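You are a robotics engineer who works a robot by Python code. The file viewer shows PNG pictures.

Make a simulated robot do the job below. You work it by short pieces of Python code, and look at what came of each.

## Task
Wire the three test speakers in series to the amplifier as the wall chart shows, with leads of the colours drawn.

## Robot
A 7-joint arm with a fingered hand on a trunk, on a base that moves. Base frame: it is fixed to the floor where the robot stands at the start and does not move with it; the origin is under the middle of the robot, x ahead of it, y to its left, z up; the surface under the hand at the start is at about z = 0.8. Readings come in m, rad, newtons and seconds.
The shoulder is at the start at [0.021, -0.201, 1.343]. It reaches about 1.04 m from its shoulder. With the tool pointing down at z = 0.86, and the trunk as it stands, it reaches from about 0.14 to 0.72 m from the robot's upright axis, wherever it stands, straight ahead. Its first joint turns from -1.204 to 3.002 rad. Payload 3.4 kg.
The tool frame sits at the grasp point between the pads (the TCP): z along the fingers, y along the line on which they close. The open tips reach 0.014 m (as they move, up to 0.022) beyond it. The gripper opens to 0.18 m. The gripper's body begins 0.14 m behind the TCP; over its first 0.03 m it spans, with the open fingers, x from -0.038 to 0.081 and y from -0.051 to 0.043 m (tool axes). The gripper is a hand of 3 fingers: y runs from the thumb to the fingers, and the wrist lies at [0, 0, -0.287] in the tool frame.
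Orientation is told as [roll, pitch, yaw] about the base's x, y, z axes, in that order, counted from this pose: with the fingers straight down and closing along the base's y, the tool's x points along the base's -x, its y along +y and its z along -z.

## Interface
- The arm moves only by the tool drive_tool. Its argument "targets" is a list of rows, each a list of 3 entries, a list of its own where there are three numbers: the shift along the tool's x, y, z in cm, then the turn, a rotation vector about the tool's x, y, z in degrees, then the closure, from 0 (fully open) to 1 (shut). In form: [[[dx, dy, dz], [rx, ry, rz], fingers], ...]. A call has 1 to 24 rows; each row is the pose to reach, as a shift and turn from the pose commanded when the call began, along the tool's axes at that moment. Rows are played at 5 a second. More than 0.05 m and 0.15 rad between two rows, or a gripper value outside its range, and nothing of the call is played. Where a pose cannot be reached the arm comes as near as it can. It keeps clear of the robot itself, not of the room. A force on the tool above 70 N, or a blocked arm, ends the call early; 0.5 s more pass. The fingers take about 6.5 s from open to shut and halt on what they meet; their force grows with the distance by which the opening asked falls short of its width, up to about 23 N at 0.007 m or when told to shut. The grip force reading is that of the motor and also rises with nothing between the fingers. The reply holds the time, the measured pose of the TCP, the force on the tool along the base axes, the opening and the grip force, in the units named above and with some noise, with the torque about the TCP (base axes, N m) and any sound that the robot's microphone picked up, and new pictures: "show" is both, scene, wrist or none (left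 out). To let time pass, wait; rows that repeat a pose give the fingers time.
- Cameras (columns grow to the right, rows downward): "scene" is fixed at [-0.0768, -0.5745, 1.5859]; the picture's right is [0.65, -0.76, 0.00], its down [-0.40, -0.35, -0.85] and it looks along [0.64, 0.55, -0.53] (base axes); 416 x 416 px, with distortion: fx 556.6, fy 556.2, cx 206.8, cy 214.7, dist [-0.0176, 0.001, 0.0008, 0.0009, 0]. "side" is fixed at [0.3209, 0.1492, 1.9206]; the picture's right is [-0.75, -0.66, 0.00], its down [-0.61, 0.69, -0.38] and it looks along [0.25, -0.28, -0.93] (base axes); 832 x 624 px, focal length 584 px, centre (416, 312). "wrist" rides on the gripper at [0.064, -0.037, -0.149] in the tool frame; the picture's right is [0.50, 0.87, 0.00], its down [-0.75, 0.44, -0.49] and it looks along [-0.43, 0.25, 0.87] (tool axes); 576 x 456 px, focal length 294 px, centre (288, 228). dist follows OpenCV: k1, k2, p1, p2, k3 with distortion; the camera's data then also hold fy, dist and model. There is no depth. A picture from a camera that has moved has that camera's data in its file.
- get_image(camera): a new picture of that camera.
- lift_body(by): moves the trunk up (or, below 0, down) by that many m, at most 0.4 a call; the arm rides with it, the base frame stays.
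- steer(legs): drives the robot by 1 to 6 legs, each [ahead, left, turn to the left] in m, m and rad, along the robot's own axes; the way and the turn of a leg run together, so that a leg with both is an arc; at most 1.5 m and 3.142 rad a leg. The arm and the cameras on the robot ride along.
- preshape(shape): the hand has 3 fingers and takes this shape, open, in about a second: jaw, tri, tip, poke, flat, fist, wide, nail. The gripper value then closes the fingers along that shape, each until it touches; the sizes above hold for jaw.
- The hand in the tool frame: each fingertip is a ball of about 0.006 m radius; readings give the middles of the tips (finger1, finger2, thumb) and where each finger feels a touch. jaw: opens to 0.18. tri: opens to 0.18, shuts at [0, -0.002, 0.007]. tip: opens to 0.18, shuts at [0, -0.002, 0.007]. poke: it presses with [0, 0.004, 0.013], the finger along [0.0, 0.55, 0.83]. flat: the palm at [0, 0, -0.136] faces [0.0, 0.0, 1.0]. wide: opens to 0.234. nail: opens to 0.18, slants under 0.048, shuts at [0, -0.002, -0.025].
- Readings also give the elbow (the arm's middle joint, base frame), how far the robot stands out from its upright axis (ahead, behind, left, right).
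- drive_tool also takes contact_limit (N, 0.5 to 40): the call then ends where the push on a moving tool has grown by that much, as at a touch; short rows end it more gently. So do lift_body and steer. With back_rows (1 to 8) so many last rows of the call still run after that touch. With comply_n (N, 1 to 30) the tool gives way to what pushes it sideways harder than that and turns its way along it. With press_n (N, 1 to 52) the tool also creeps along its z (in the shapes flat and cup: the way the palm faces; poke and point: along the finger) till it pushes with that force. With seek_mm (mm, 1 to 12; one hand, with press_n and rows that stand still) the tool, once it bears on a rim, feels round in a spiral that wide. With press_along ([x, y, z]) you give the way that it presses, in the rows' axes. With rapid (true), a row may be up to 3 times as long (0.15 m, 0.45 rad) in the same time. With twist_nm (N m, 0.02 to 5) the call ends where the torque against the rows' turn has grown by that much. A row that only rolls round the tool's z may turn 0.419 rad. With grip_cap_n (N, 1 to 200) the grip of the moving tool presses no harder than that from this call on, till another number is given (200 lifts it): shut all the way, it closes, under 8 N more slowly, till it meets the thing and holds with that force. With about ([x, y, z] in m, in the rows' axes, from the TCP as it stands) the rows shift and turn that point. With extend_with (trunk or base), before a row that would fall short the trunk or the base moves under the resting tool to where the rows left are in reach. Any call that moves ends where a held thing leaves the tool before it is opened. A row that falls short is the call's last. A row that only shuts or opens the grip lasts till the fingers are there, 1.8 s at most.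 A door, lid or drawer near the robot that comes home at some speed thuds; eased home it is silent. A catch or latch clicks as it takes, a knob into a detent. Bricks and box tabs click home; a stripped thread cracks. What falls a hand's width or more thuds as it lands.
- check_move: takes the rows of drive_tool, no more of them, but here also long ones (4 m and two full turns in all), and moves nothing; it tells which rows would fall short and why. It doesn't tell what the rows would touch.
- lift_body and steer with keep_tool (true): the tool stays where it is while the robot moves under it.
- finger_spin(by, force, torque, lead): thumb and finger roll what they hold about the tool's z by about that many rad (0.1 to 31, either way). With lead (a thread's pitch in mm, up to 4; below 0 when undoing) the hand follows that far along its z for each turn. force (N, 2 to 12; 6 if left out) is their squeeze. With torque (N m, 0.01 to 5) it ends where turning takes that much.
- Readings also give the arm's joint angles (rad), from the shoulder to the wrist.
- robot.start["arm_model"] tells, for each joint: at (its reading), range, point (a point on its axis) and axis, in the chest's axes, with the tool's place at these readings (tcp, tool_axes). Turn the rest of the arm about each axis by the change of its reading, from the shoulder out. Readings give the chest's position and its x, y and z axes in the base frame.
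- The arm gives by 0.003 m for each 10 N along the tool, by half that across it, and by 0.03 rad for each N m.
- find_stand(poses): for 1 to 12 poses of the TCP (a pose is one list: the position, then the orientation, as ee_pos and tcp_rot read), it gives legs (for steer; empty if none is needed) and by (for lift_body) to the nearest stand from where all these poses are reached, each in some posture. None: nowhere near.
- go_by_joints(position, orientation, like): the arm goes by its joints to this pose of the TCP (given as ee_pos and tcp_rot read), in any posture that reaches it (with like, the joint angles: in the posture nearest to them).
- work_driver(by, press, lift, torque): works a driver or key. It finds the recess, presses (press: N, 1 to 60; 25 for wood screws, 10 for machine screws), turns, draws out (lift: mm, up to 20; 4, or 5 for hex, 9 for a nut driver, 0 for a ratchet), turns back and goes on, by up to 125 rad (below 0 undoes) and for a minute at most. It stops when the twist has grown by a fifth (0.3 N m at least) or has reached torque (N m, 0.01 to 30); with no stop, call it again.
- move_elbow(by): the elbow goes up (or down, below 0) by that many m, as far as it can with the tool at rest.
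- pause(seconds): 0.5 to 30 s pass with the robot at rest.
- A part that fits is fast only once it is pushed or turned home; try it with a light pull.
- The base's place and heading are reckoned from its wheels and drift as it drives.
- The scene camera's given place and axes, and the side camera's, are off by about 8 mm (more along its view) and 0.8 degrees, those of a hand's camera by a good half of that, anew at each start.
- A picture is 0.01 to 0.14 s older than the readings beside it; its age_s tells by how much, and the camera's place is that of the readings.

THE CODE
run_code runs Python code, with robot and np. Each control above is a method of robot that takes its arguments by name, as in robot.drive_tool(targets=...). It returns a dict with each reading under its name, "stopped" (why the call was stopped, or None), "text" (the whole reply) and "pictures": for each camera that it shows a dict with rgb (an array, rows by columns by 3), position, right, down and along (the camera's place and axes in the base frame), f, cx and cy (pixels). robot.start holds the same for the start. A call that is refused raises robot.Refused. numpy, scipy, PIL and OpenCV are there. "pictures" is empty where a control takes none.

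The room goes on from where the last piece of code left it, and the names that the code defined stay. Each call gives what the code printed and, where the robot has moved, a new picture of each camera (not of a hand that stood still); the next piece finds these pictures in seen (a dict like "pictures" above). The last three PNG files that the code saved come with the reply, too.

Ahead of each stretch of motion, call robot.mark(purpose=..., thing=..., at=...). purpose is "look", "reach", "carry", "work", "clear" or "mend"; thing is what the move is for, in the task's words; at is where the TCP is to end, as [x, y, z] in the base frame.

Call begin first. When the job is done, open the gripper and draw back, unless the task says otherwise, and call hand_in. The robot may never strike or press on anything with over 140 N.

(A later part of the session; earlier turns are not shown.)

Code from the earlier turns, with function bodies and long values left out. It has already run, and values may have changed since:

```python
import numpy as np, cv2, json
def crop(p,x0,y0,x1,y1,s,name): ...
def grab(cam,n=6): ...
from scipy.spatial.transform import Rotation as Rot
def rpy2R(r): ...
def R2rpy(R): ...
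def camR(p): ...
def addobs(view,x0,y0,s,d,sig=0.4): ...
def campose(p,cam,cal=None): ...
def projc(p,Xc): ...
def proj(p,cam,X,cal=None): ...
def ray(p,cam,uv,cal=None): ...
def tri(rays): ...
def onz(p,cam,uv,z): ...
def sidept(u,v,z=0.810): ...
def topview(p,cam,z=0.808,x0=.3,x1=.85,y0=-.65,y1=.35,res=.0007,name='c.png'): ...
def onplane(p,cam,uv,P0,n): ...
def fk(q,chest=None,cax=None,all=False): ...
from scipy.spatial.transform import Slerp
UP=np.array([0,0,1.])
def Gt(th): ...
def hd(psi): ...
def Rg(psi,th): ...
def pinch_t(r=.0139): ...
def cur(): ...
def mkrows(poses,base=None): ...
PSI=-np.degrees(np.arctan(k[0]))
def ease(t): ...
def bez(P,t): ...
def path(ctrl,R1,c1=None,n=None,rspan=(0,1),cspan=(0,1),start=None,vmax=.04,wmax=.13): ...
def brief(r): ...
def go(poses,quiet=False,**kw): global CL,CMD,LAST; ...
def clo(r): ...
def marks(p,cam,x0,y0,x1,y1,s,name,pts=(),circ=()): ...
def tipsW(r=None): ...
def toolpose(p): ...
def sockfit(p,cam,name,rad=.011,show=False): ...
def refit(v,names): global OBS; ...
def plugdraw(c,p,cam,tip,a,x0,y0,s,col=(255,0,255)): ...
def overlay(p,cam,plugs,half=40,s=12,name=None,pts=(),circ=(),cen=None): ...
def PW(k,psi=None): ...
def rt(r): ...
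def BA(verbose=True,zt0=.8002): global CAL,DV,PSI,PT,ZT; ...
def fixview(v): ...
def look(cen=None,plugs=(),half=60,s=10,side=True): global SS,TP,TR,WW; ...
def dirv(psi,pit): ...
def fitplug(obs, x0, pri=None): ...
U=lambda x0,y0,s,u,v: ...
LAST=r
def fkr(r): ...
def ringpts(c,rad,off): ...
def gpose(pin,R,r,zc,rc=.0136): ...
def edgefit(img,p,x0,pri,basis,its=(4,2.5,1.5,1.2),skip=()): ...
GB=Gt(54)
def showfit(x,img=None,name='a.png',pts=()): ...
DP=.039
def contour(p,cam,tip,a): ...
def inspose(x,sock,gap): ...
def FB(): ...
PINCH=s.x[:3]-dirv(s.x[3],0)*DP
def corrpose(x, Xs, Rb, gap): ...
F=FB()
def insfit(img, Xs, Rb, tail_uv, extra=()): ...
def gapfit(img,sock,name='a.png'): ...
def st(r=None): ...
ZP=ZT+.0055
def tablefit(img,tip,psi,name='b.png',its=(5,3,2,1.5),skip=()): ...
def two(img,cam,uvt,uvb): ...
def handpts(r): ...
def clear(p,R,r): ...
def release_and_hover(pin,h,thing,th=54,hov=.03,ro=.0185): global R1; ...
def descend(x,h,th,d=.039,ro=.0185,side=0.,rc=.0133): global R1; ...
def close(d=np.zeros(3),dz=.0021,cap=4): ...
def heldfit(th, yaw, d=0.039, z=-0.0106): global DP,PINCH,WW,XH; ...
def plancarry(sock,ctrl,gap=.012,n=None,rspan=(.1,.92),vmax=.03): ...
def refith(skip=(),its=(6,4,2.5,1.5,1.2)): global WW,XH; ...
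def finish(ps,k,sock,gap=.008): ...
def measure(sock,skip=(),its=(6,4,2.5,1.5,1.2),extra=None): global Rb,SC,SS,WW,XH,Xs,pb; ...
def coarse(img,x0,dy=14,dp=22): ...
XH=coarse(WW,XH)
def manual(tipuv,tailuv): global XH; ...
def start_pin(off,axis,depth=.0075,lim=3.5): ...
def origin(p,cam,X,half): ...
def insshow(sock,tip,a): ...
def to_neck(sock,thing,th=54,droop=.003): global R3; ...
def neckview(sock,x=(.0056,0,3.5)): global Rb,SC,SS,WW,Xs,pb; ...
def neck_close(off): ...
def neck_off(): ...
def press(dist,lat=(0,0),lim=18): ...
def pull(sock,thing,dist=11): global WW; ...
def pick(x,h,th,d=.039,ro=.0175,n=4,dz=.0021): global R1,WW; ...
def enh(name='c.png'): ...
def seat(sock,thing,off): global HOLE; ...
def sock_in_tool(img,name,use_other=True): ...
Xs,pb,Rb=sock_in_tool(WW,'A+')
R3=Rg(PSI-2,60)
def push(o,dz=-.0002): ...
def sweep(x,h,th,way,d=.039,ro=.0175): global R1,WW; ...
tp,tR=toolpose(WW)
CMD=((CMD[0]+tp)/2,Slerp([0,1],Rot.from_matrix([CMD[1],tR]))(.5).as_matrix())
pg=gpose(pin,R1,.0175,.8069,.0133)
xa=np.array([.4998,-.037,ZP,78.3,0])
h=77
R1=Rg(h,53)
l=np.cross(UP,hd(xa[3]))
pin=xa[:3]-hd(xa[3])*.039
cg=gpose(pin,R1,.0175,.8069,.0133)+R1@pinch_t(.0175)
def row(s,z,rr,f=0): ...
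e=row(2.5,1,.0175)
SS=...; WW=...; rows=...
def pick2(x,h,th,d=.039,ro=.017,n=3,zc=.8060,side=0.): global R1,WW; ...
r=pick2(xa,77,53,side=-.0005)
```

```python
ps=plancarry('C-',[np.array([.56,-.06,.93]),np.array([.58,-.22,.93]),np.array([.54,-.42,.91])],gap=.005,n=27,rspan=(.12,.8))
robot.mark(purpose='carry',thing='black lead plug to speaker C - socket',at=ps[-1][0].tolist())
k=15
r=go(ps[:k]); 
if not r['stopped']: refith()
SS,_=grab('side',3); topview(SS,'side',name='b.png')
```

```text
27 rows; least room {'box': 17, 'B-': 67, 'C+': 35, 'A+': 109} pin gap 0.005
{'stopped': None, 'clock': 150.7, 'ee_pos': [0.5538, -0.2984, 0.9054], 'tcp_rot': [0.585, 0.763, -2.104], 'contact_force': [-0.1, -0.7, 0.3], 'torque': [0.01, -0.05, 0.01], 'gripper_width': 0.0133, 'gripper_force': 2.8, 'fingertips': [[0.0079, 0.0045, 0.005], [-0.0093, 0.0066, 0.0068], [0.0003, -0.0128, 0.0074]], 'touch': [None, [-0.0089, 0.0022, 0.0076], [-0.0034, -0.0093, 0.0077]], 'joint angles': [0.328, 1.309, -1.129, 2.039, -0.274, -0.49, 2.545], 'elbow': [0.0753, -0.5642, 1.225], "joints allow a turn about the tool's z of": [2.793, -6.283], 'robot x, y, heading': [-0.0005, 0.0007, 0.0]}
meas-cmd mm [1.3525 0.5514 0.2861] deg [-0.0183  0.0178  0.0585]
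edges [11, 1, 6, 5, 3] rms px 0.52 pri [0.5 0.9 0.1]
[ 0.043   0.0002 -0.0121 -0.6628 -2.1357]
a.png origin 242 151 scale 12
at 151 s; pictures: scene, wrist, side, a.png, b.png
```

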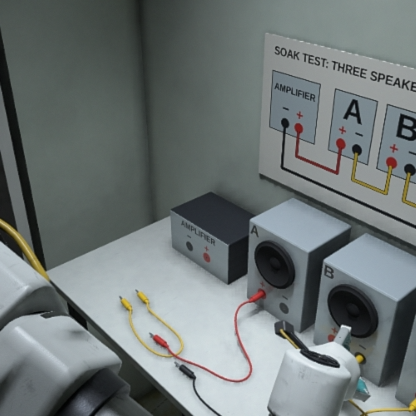

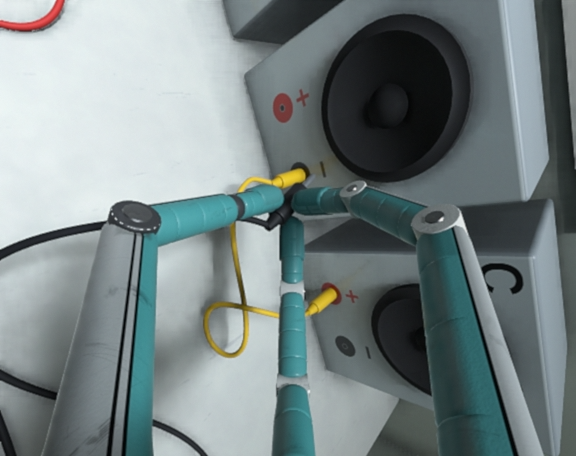

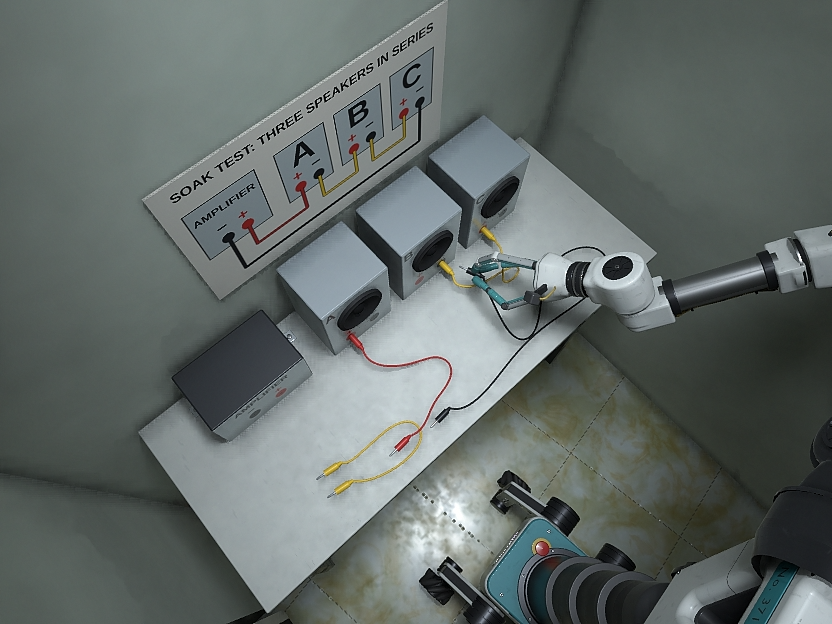

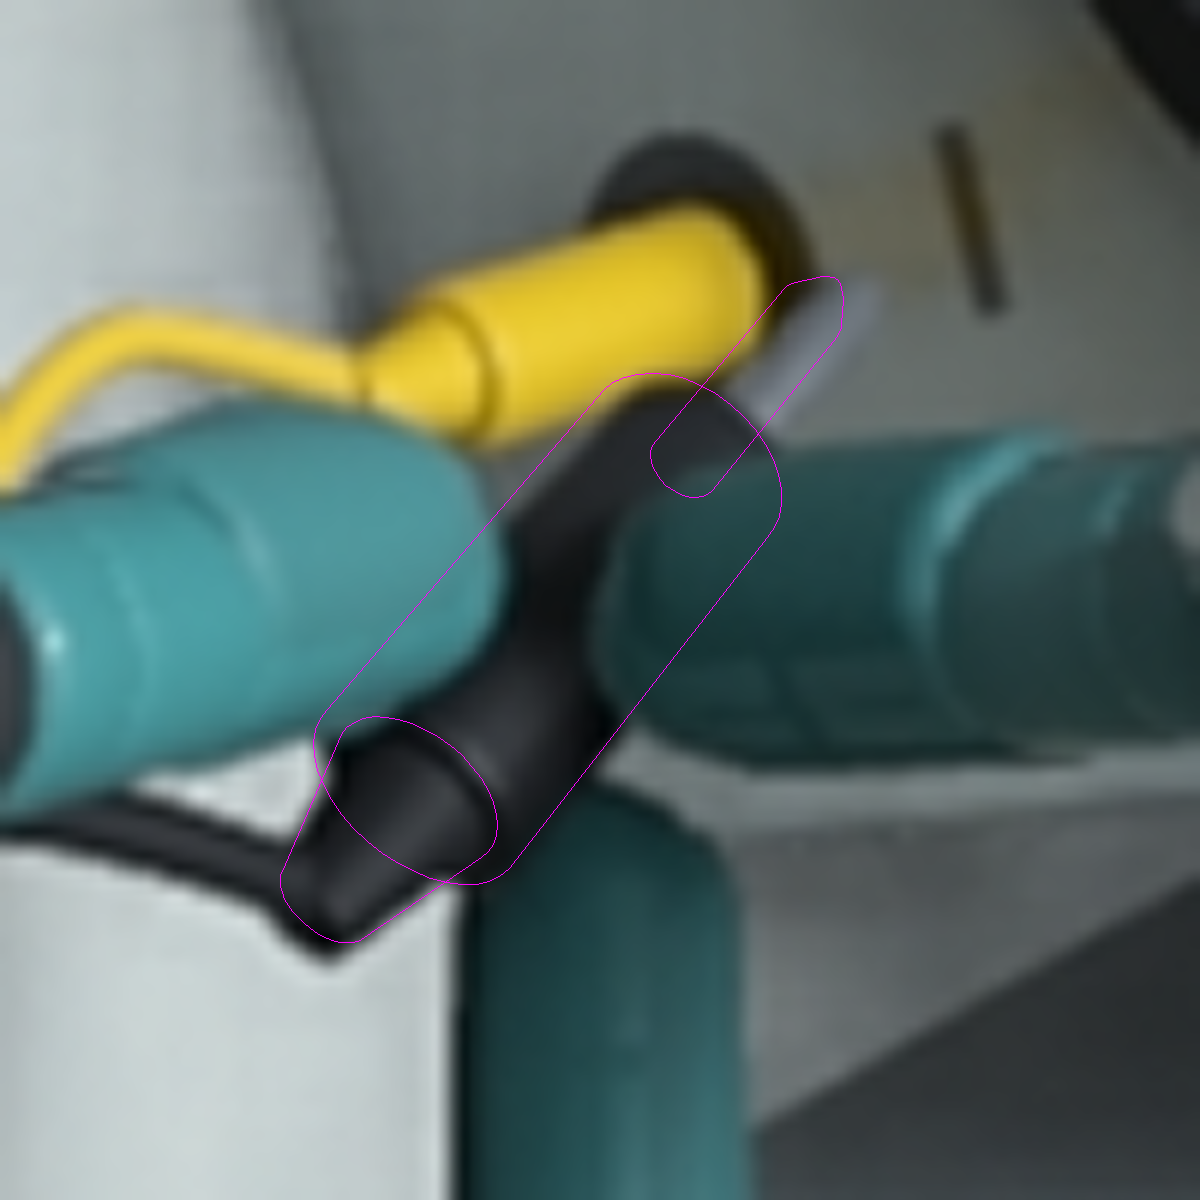

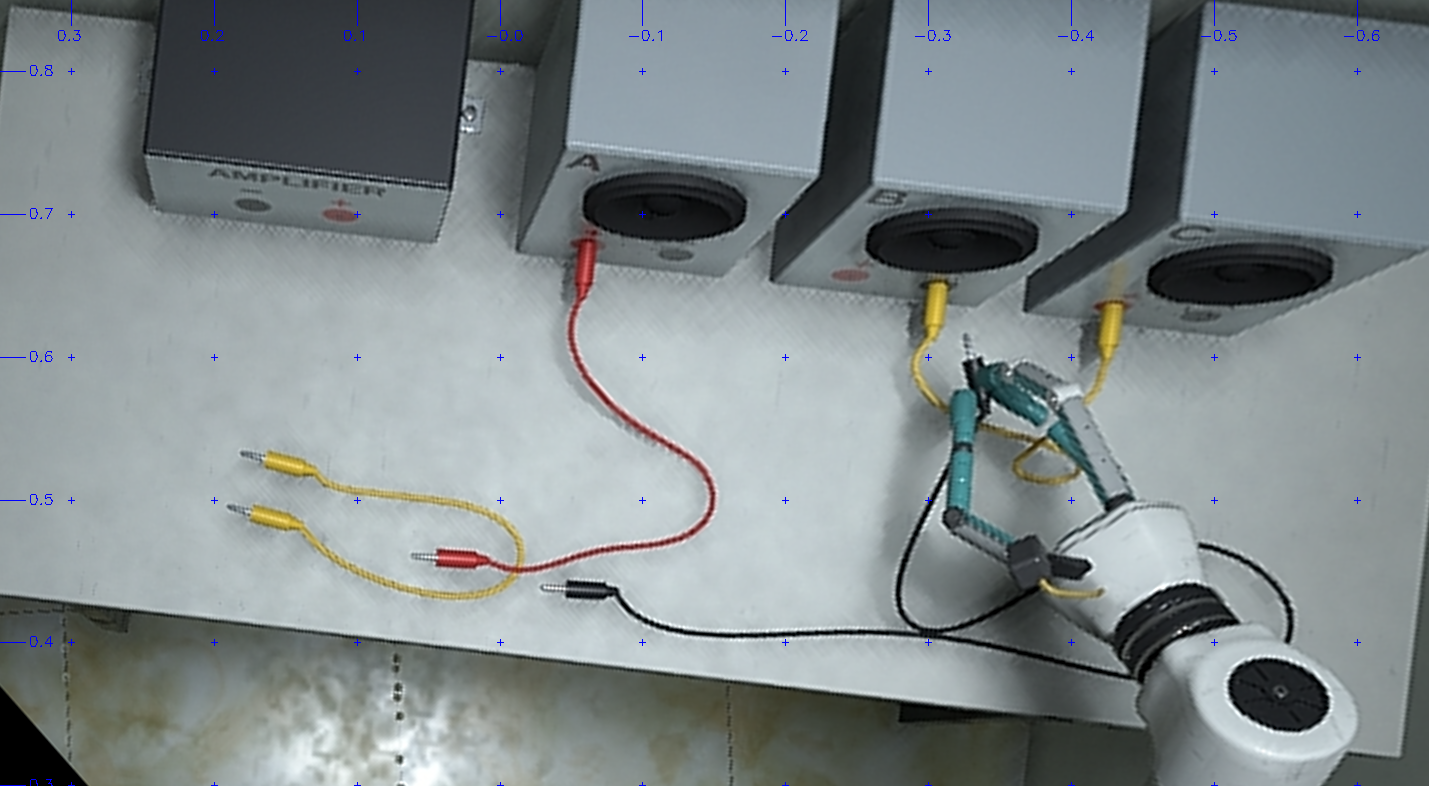

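```python
PINCH=PINCH+np.array([0,.0004,.0007]); DP-=.0008
manual(U(242,151,12,873,283),U(242,151,12,313,913))
def replan(ps,k,sock,gap):
    p2,R2=inspose(XH,sock,gap); dp=p2-ps[-1][0]; dR=Rot.from_matrix(R2@ps[-1][1].T).as_rotvec(); m=len(ps)-k
    return [(p+dp*(i+1)/m,Rot.from_rotvec(dR*(i+1)/m).as_matrix()@R,c) for i,(p,R,c) in enumerate(ps[k:])]
ps=replan(ps,k,'C-',.005); k=5
r=go(ps[:k])
if not r['stopped']: refith(its=(2.5,1.5,1.2))
SS,_=grab('side',3); topview(SS,'side',name='b.png')
```

```text
manual [ 0.0423  0.0001 -0.0084 -0.5806  2.107 ] [-0.   0.  -0.1  0.2  0.6  0.3  0.1]
{'stopped': None, 'clock': 152.3, 'ee_pos': [0.5523, -0.44, 0.8695], 'tcp_rot': [0.574, 0.754, -2.5], 'contact_force': [-0.5, 0.2, 0.0], 'torque': [-0.02, 0.0, -0.03], 'gripper_width': 0.0133, 'gripper_force': 2.8, 'fingertips': [[0.0079, 0.0045, 0.005], [-0.0093, 0.0066, 0.0068], [0.0003, -0.0128, 0.0074]], 'touch': [None, [-0.0094, 0.0021, 0.0074], [-0.0025, -0.0091, 0.0068]], 'joint angles': [0.15, 1.33, -0.986, 1.894, -0.358, -0.625, 2.862], 'elbow': [0.0564, -0.5682, 1.2258], "joints allow a turn about the tool's z of": [2.967, -6.283], 'robot x, y, heading': [-0.0005, 0.0007, 0.0]}
meas-cmd mm [ 1.1661 -1.3201 -0.0632] deg [-0.0059  0.2592 -0.0505]
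edges [18, 6, 5, 5, 2] rms px 0.48 pri [ 0.4  0.4 -0.2]
[ 0.0422 -0.0002 -0.0092 -1.1277  1.228 ]
a.png origin 242 151 scale 12
at 152 s; pictures: scene, wrist, side, a.png, b.png
```

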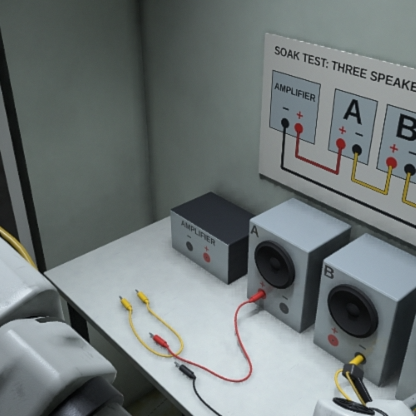

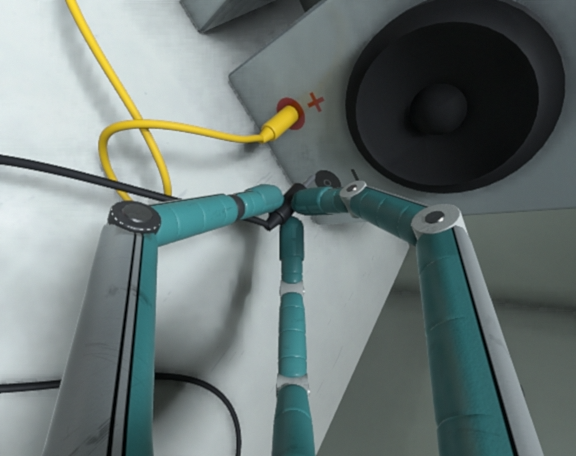

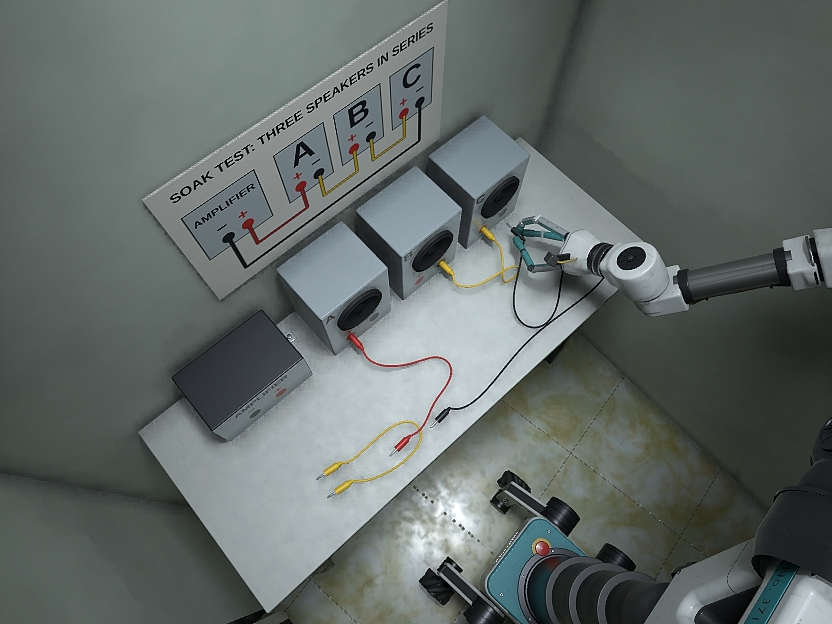

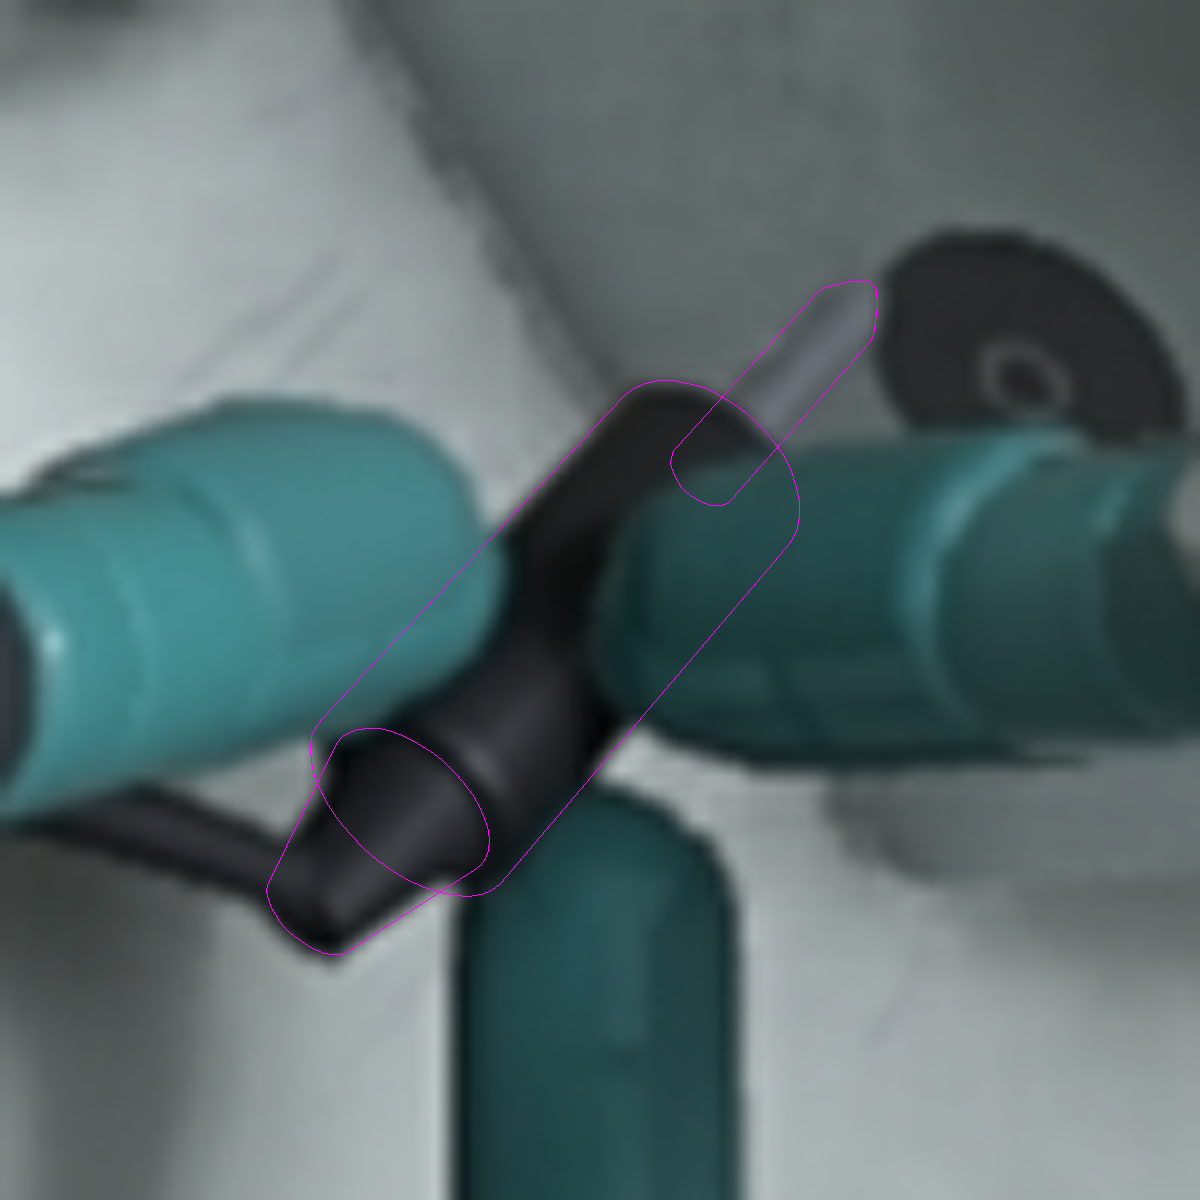

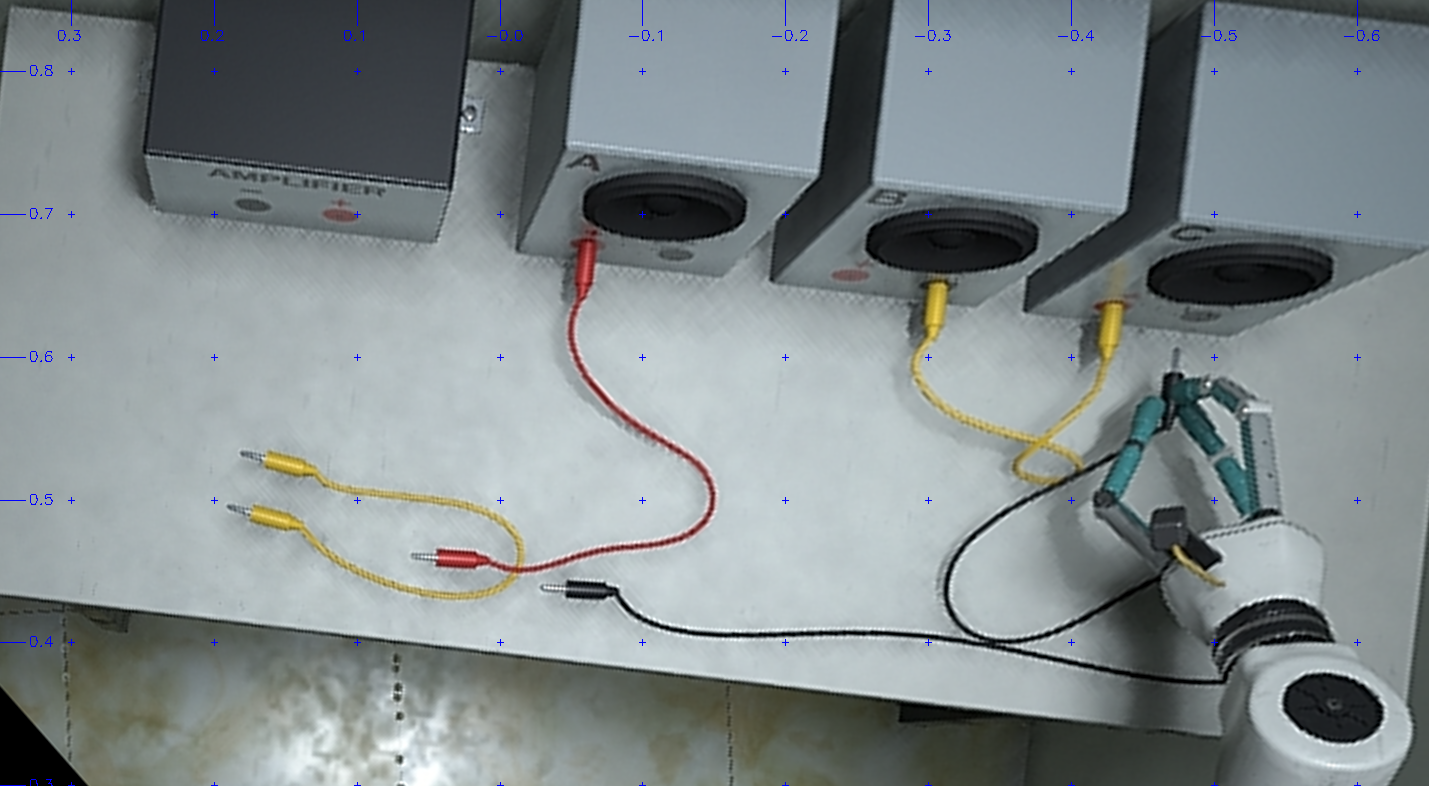

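```python
ps=replan(ps,k,'C-',.005)
t=robot.check_move(targets=mkrows(ps+[(ps[-1][0]+F[:,0]*.012,ps[-1][1],1),(ps[-1][0],Rg(PSI-2,60),1),(ps[-1][0]+F[:,0]*.02,Rg(PSI-2,60),1)]))['text']; print(t)
if t.startswith('every row'):
    r=go(ps); measure('C-',its=(2.5,1.5,1.2)); enh()
```

```text
every row is in reach
fingertips at the last pose, as now bent (base frame): [[0.602, -0.471, 0.854], [0.595, -0.48, 0.841], [0.598, -0.459, 0.841]]
{'stopped': None, 'clock': 155.0, 'ee_pos': [0.5739, -0.4672, 0.8509], 'tcp_rot': [0.58, 0.763, -2.483], 'contact_force': [0.1, -0.9, -0.9], 'torque': [0.01, 0.0, 0.03], 'gripper_width': 0.0133, 'gripper_force': 3.2, 'fingertips': [[0.0079, 0.0045, 0.005], [-0.0093, 0.0066, 0.0068], [0.0003, -0.0128, 0.0074]], 'touch': [None, [-0.0092, 0.0019, 0.008], [-0.0027, -0.0084, 0.0067]], 'joint angles': [-0.007, 1.216, -0.735, 1.758, -0.305, -0.497, 2.697], 'elbow': [0.0429, -0.5548, 1.1911], "joints allow a turn about the tool's z of": [4.363, -6.283], 'robot x, y, heading': [-0.0005, 0.0007, 0.0]}
meas-cmd mm [ 0.0543 -0.0747  2.0023] deg [ 0.1407 -0.0443 -0.2927]
edges [15, 6, 5, 6, 3] rms px 0.4 pri [ 0.3  0.4 -0.1]
[ 0.042   0.0001 -0.0092 -0.745   1.1104]
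C- [('C-', 85), ('C+', 71)] shift mm [ 0.7 -1.  -0.7] res [ 0.3  0.  -0.6 -0.2 -0.1 -1.   0.6  0.2  0.9] tcp rel [-46.1  -1.4  10.1]
hole - tip (in, left, up) mm [4.2851 0.6146 0.0661] axis [ 1.      0.0024 -0.0029]
a.png origin 242 151 scale 12
at 155 s; pictures: scene, wrist, side, a.png, b.png, c.png
```

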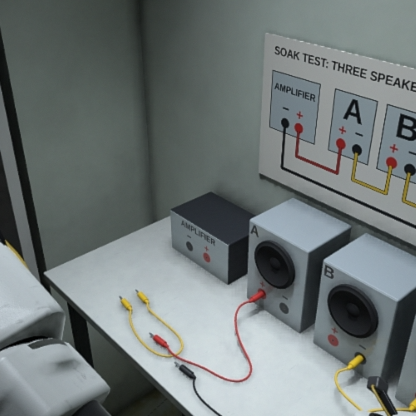

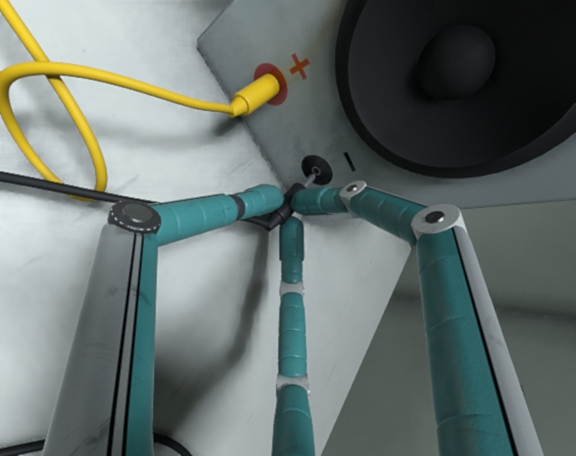

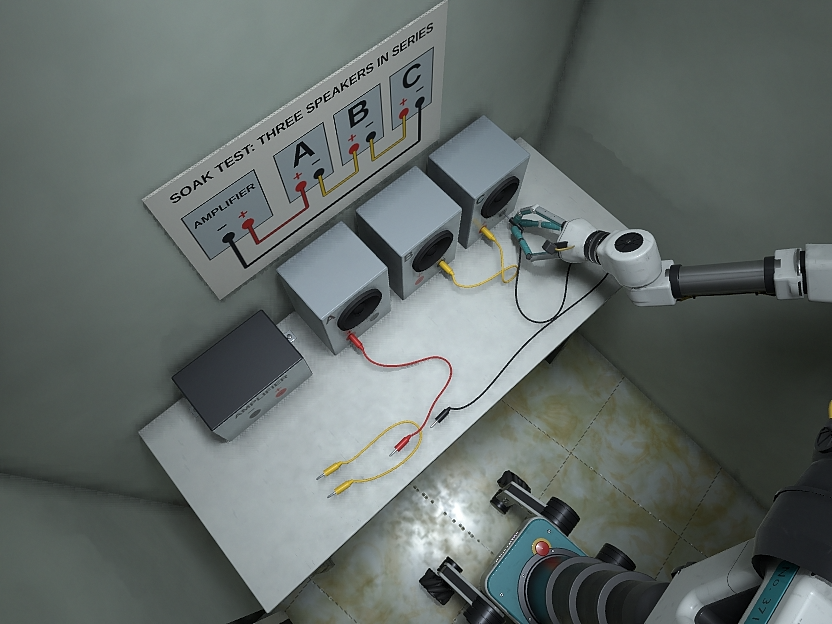

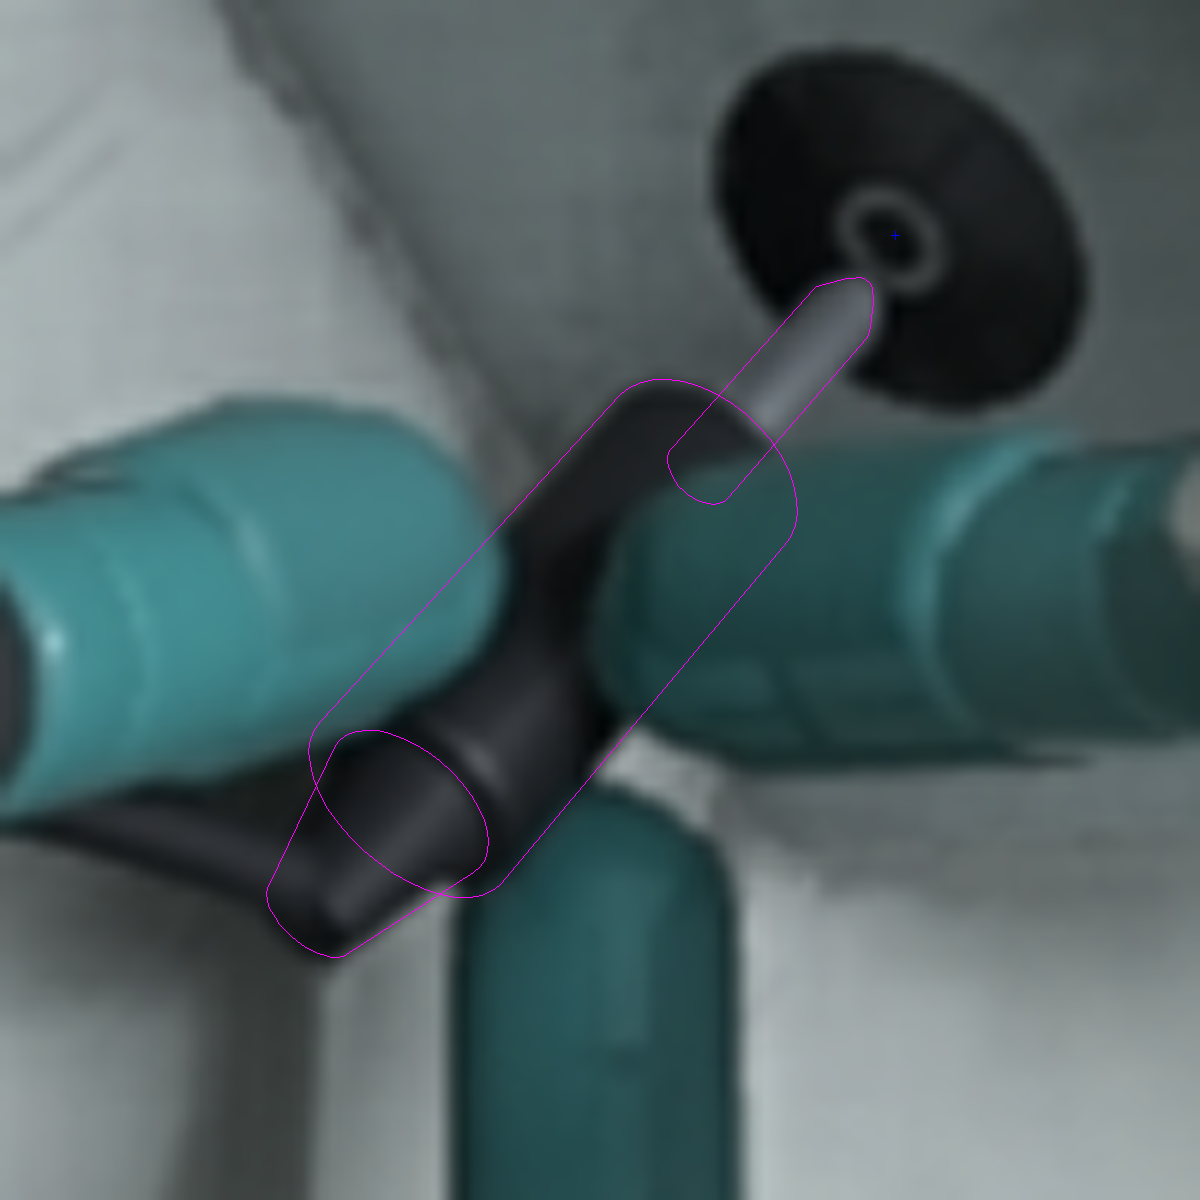

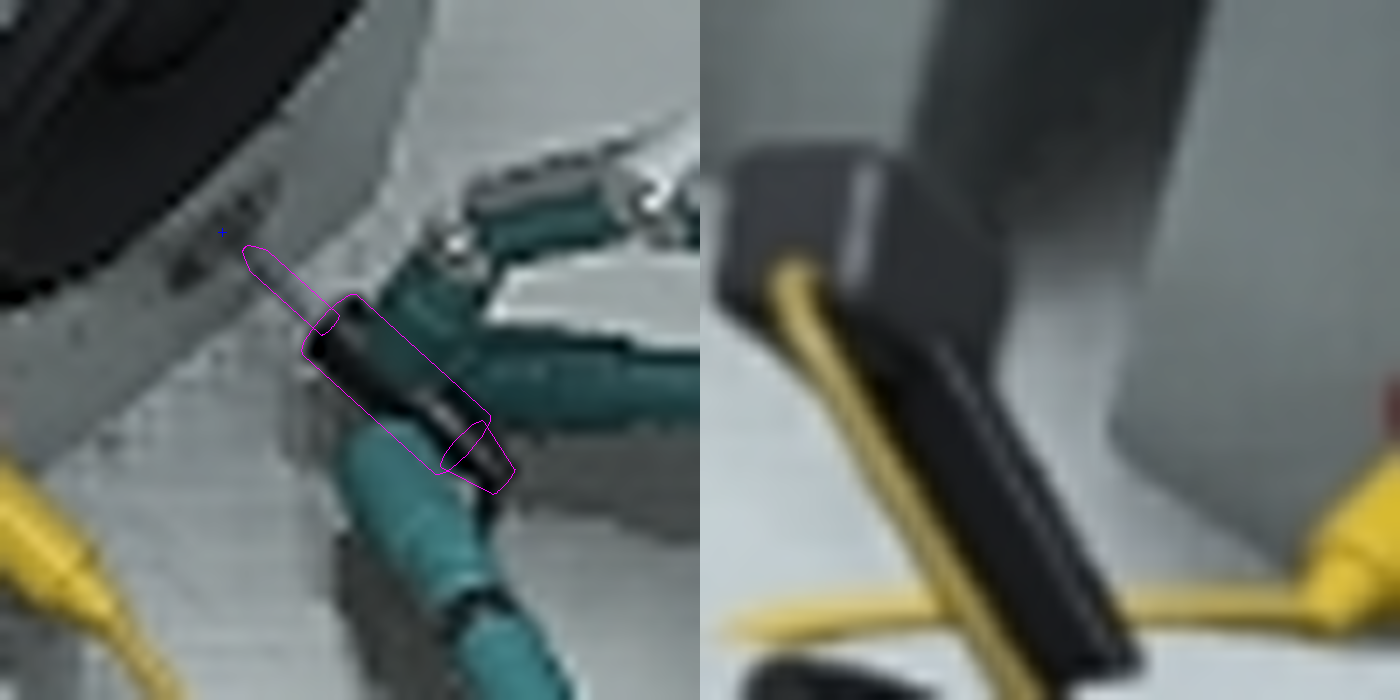

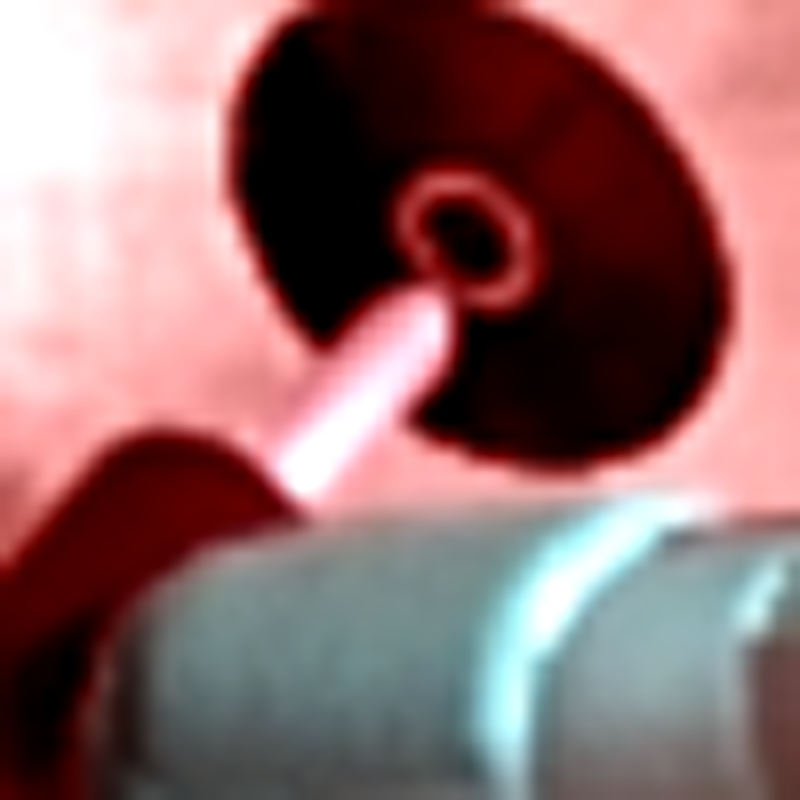

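```python
def offs(): return FB().T@Rb@(Xs-GB@XH[:3])*1000,(FB().T@Rb@GB@dirv(*XH[3:]))[1:]
def slide_in(off,axis,depth=8.5,lim=4.5):
    p0=CMD[0].copy(); R=CMD[1]; rows=[]
    for d in [-.9,0,1.2,2.6,4.1,5.6,7.1,depth]:
        w=np.clip((d-1.3)/4,0,1)*.75*35
        rows.append((p0+F@np.array([max(0,off[0]+d),off[1]+w*axis[0],off[2]+w*axis[1]])/1000,R,1))
    r=go(rows,contact_limit=lim,quiet=True); st(); print(r['fingertips'],r.get('touch')); return r
p0=CMD[0].copy(); R=CMD[1]
robot.mark(purpose='work',thing='black lead plug into speaker C - socket',at=(p0+F@np.array([.0128,.0006,.0003])).tolist())
r=go([(p0+F@np.array(d)/1000,R,1) for d in [(1.5,.5,.2),(2.7,.65,.3)]],quiet=True,show='none'); st()
measure('C-',its=(1.5,1.2),skip=(4,)); off,ax=offs()
if abs(off[1])<1 and abs(off[2])<1 and 0<off[0]<3:
    r=slide_in(off*[1,.7,.6]+[0,0,.25],ax); measure('C-',its=(2.5,1.5,1.2),skip=(4,))
enh()
```

```text
force (in,left,up) [ 0.6 -0.5  0.5] stopped None {}
edges [18, 6, 4, 6, 0] rms px 0.36 pri [0.3 0.4 0. ]
[ 0.0421 -0.0001 -0.0093 -1.0376  0.9486]
C- [('C-', 72), ('C+', 71)] shift mm [ 0.7 -0.8 -0.6] res [ 0.2  0.  -0.6 -0.2 -0.1 -1.8  0.7  0.4  1.1] tcp rel [-43.5  -0.4  10.4]
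hole - tip (in, left, up) mm [ 1.6701 -0.1213 -0.2331] axis [ 1.     -0.004  -0.0058]
a.png origin 242 151 scale 12
force (in,left,up) [-3.4  0.3 -0.2] stopped None {}
[[0.0079, 0.0045, 0.005], [-0.0106, 0.0058, 0.0068], [0.0003, -0.0128, 0.0074]] [None, [-0.0088, 0.0008, 0.0077], [-0.0032, -0.0082, 0.0066]]
edges [11, 5, 5, 5, 0] rms px 0.46 pri [-0.9  0.8 -0.6]
[ 0.0408  0.0005 -0.009  -0.6838  1.6513]
C- [('C-', 56), ('C+', 71)] shift mm [-0.1 -0.7 -0.1] res [ 0.5 -0.  -0.8 -0.1  0.1 -0.8  0.4 -0.4  0.9] tcp rel [-34.8  -0.9  10.2]
hole - tip (in, left, up) mm [-5.8081 -0.2414 -0.2894] axis [1.     0.0032 0.0058]
a.png origin 242 151 scale 12
at 158 s; pictures: scene, wrist, side, a.png, b.png, c.png
```

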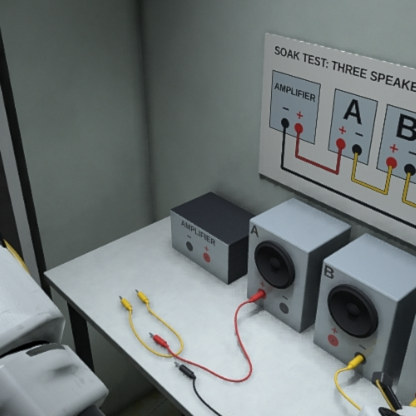

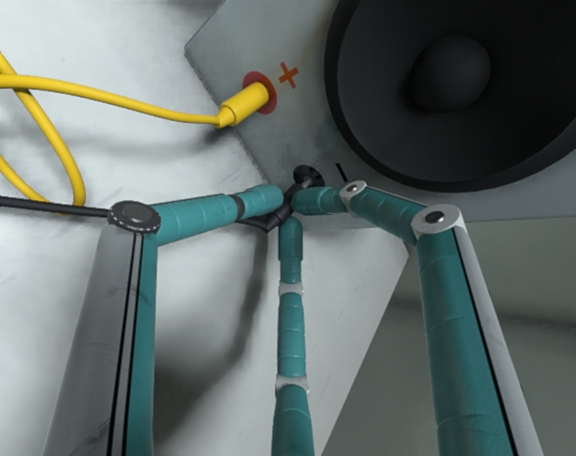

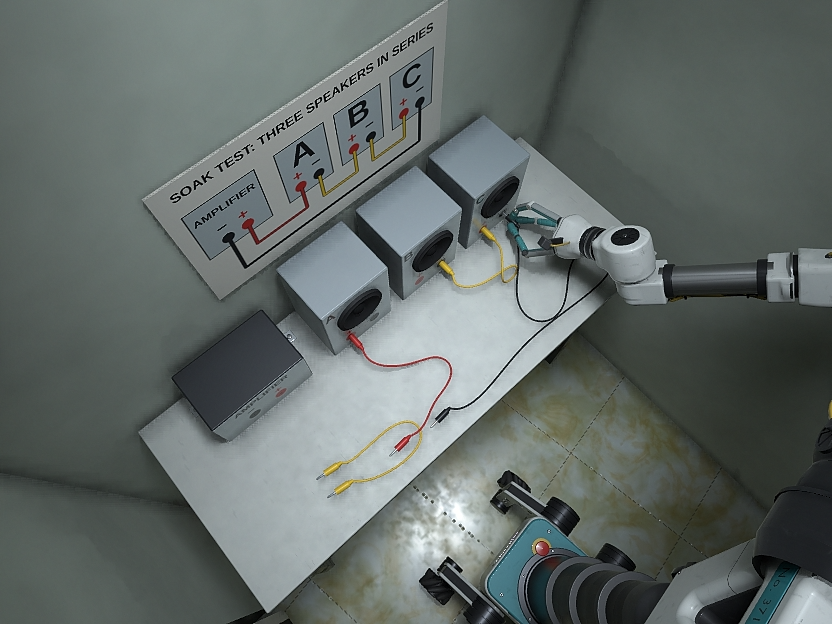

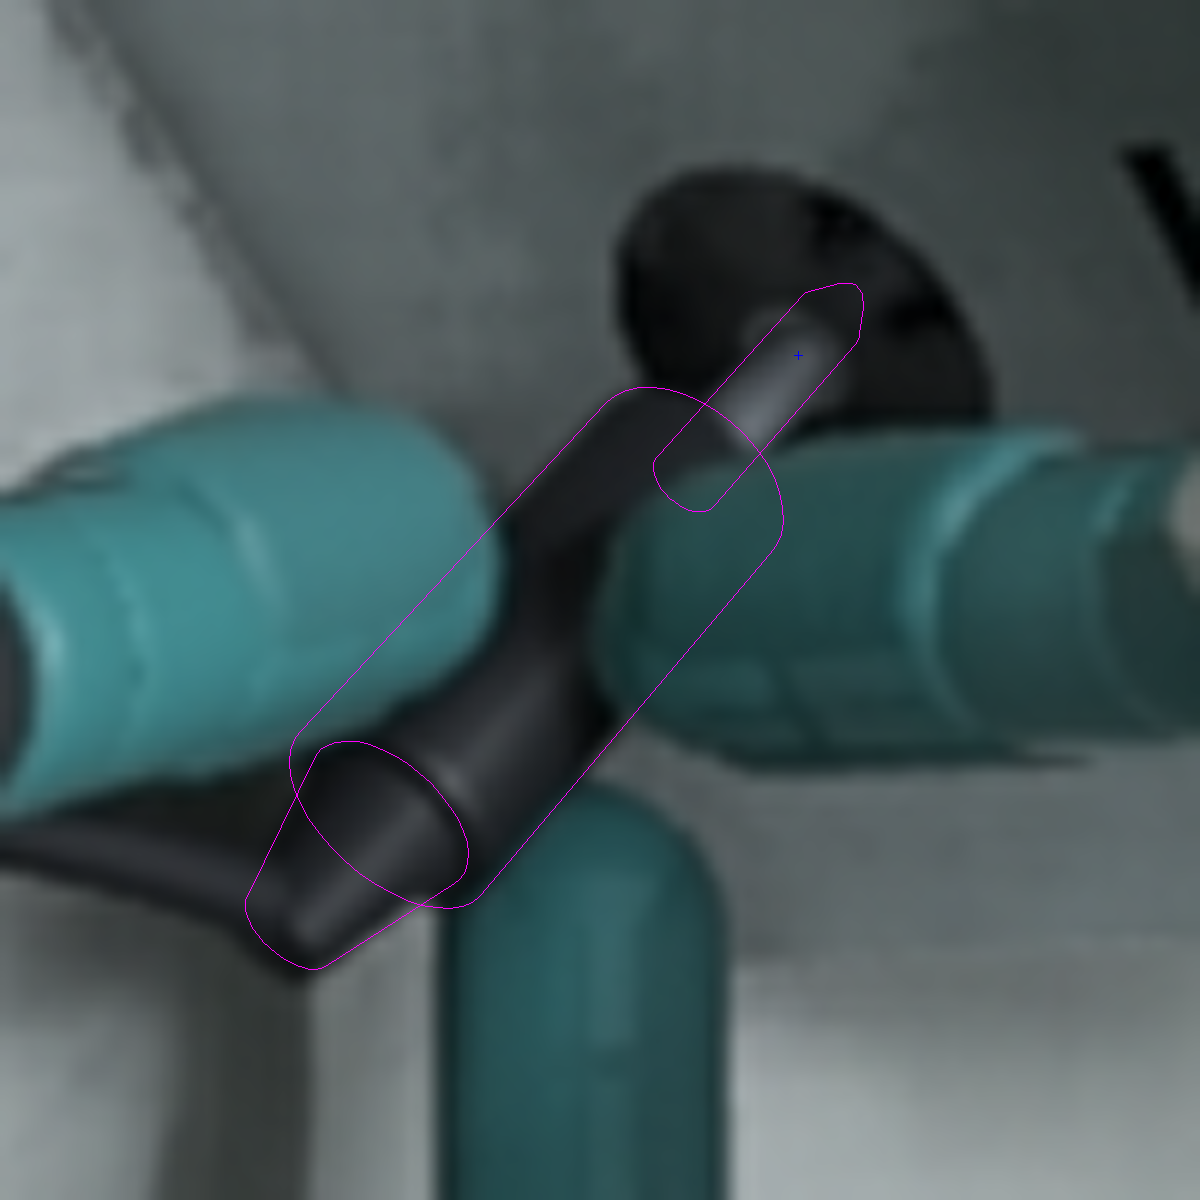

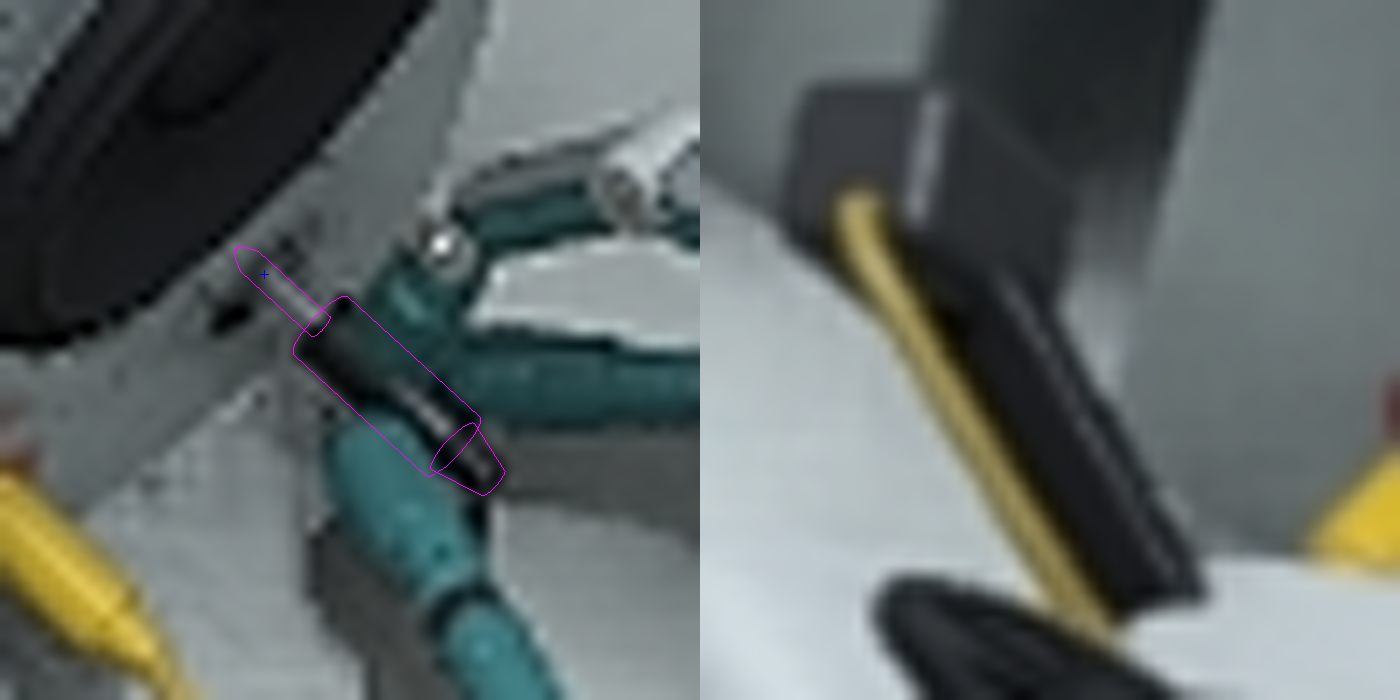

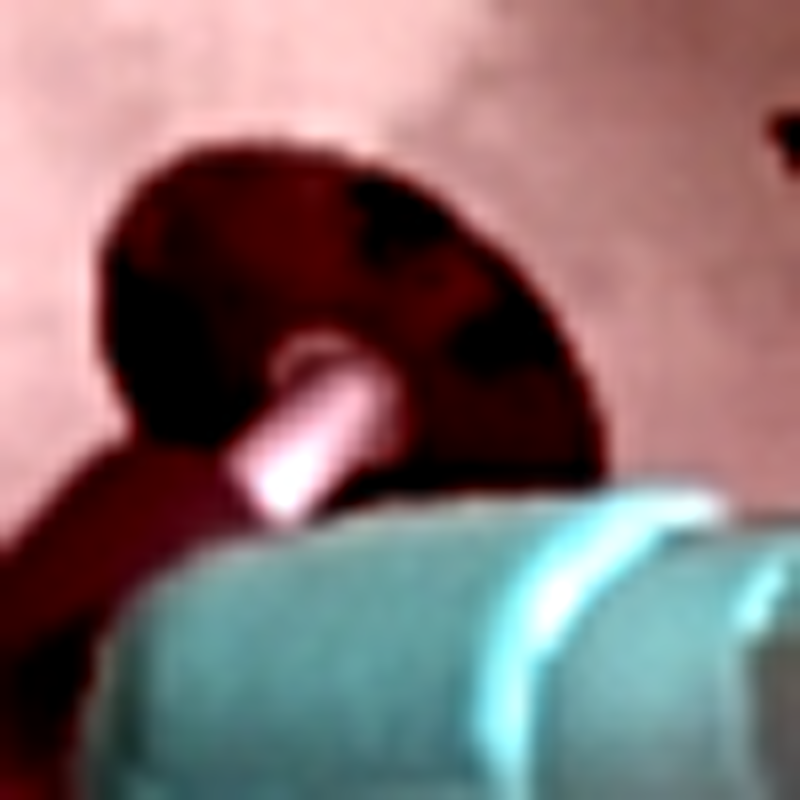

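```python
def to_neck(sock,thing,th=60,droop=.0038,back=.0443):
    global R3
    hole=CMD[0]+CMD[1]@Xs-F[:,0]*max(0,-(F.T@np.array(LAST['contact_force']))[0])*.0005
    R3=Rg(PSI-2,th); p3=hole-F[:,0]*back-UP*droop-R3@pinch_t(.011); print('hole vs map',F.T@(hole-PT[sock])*1000)
    robot.mark(purpose='reach',thing=thing+', its neck, to press it home',at=p3.tolist())
    p0,Ra=CMD[0].copy(),CMD[1]; c=clo(.0158)
    rows=[(p0,Ra,c)]+path([p3],R3,c,n=5,start=(p0,Ra,c))
    r=go(rows,grip_cap_n=5,quiet=True); st(); neckview(sock,x=(.0058,0,3)); return r
r=to_neck('C-','black lead plug in speaker C -',th=58)
```

```text
hole vs map [-0.9664  0.8555  0.1501]
force (in,left,up) [1.4 0.2 0.7] stopped None {}
C- [('C-', 62), ('C+', 71)] shift mm [ 1.1 -0.7 -0.1] res [-0.2  0.  -0.2  0.  -0.  -0.8 -0.   0.1  1.2] tcp rel [-47.1   0.1   4.9]
tips on plug [[-37.1, -0.4, 15.6], [-51.4, -13.3, -3.3], [-51.2, 14.1, -3.8]]
a.png origin 242 151 scale 12
b origins (486, 195) (366, 366)
at 160 s; pictures: scene, wrist, side, a.png, b.png
```

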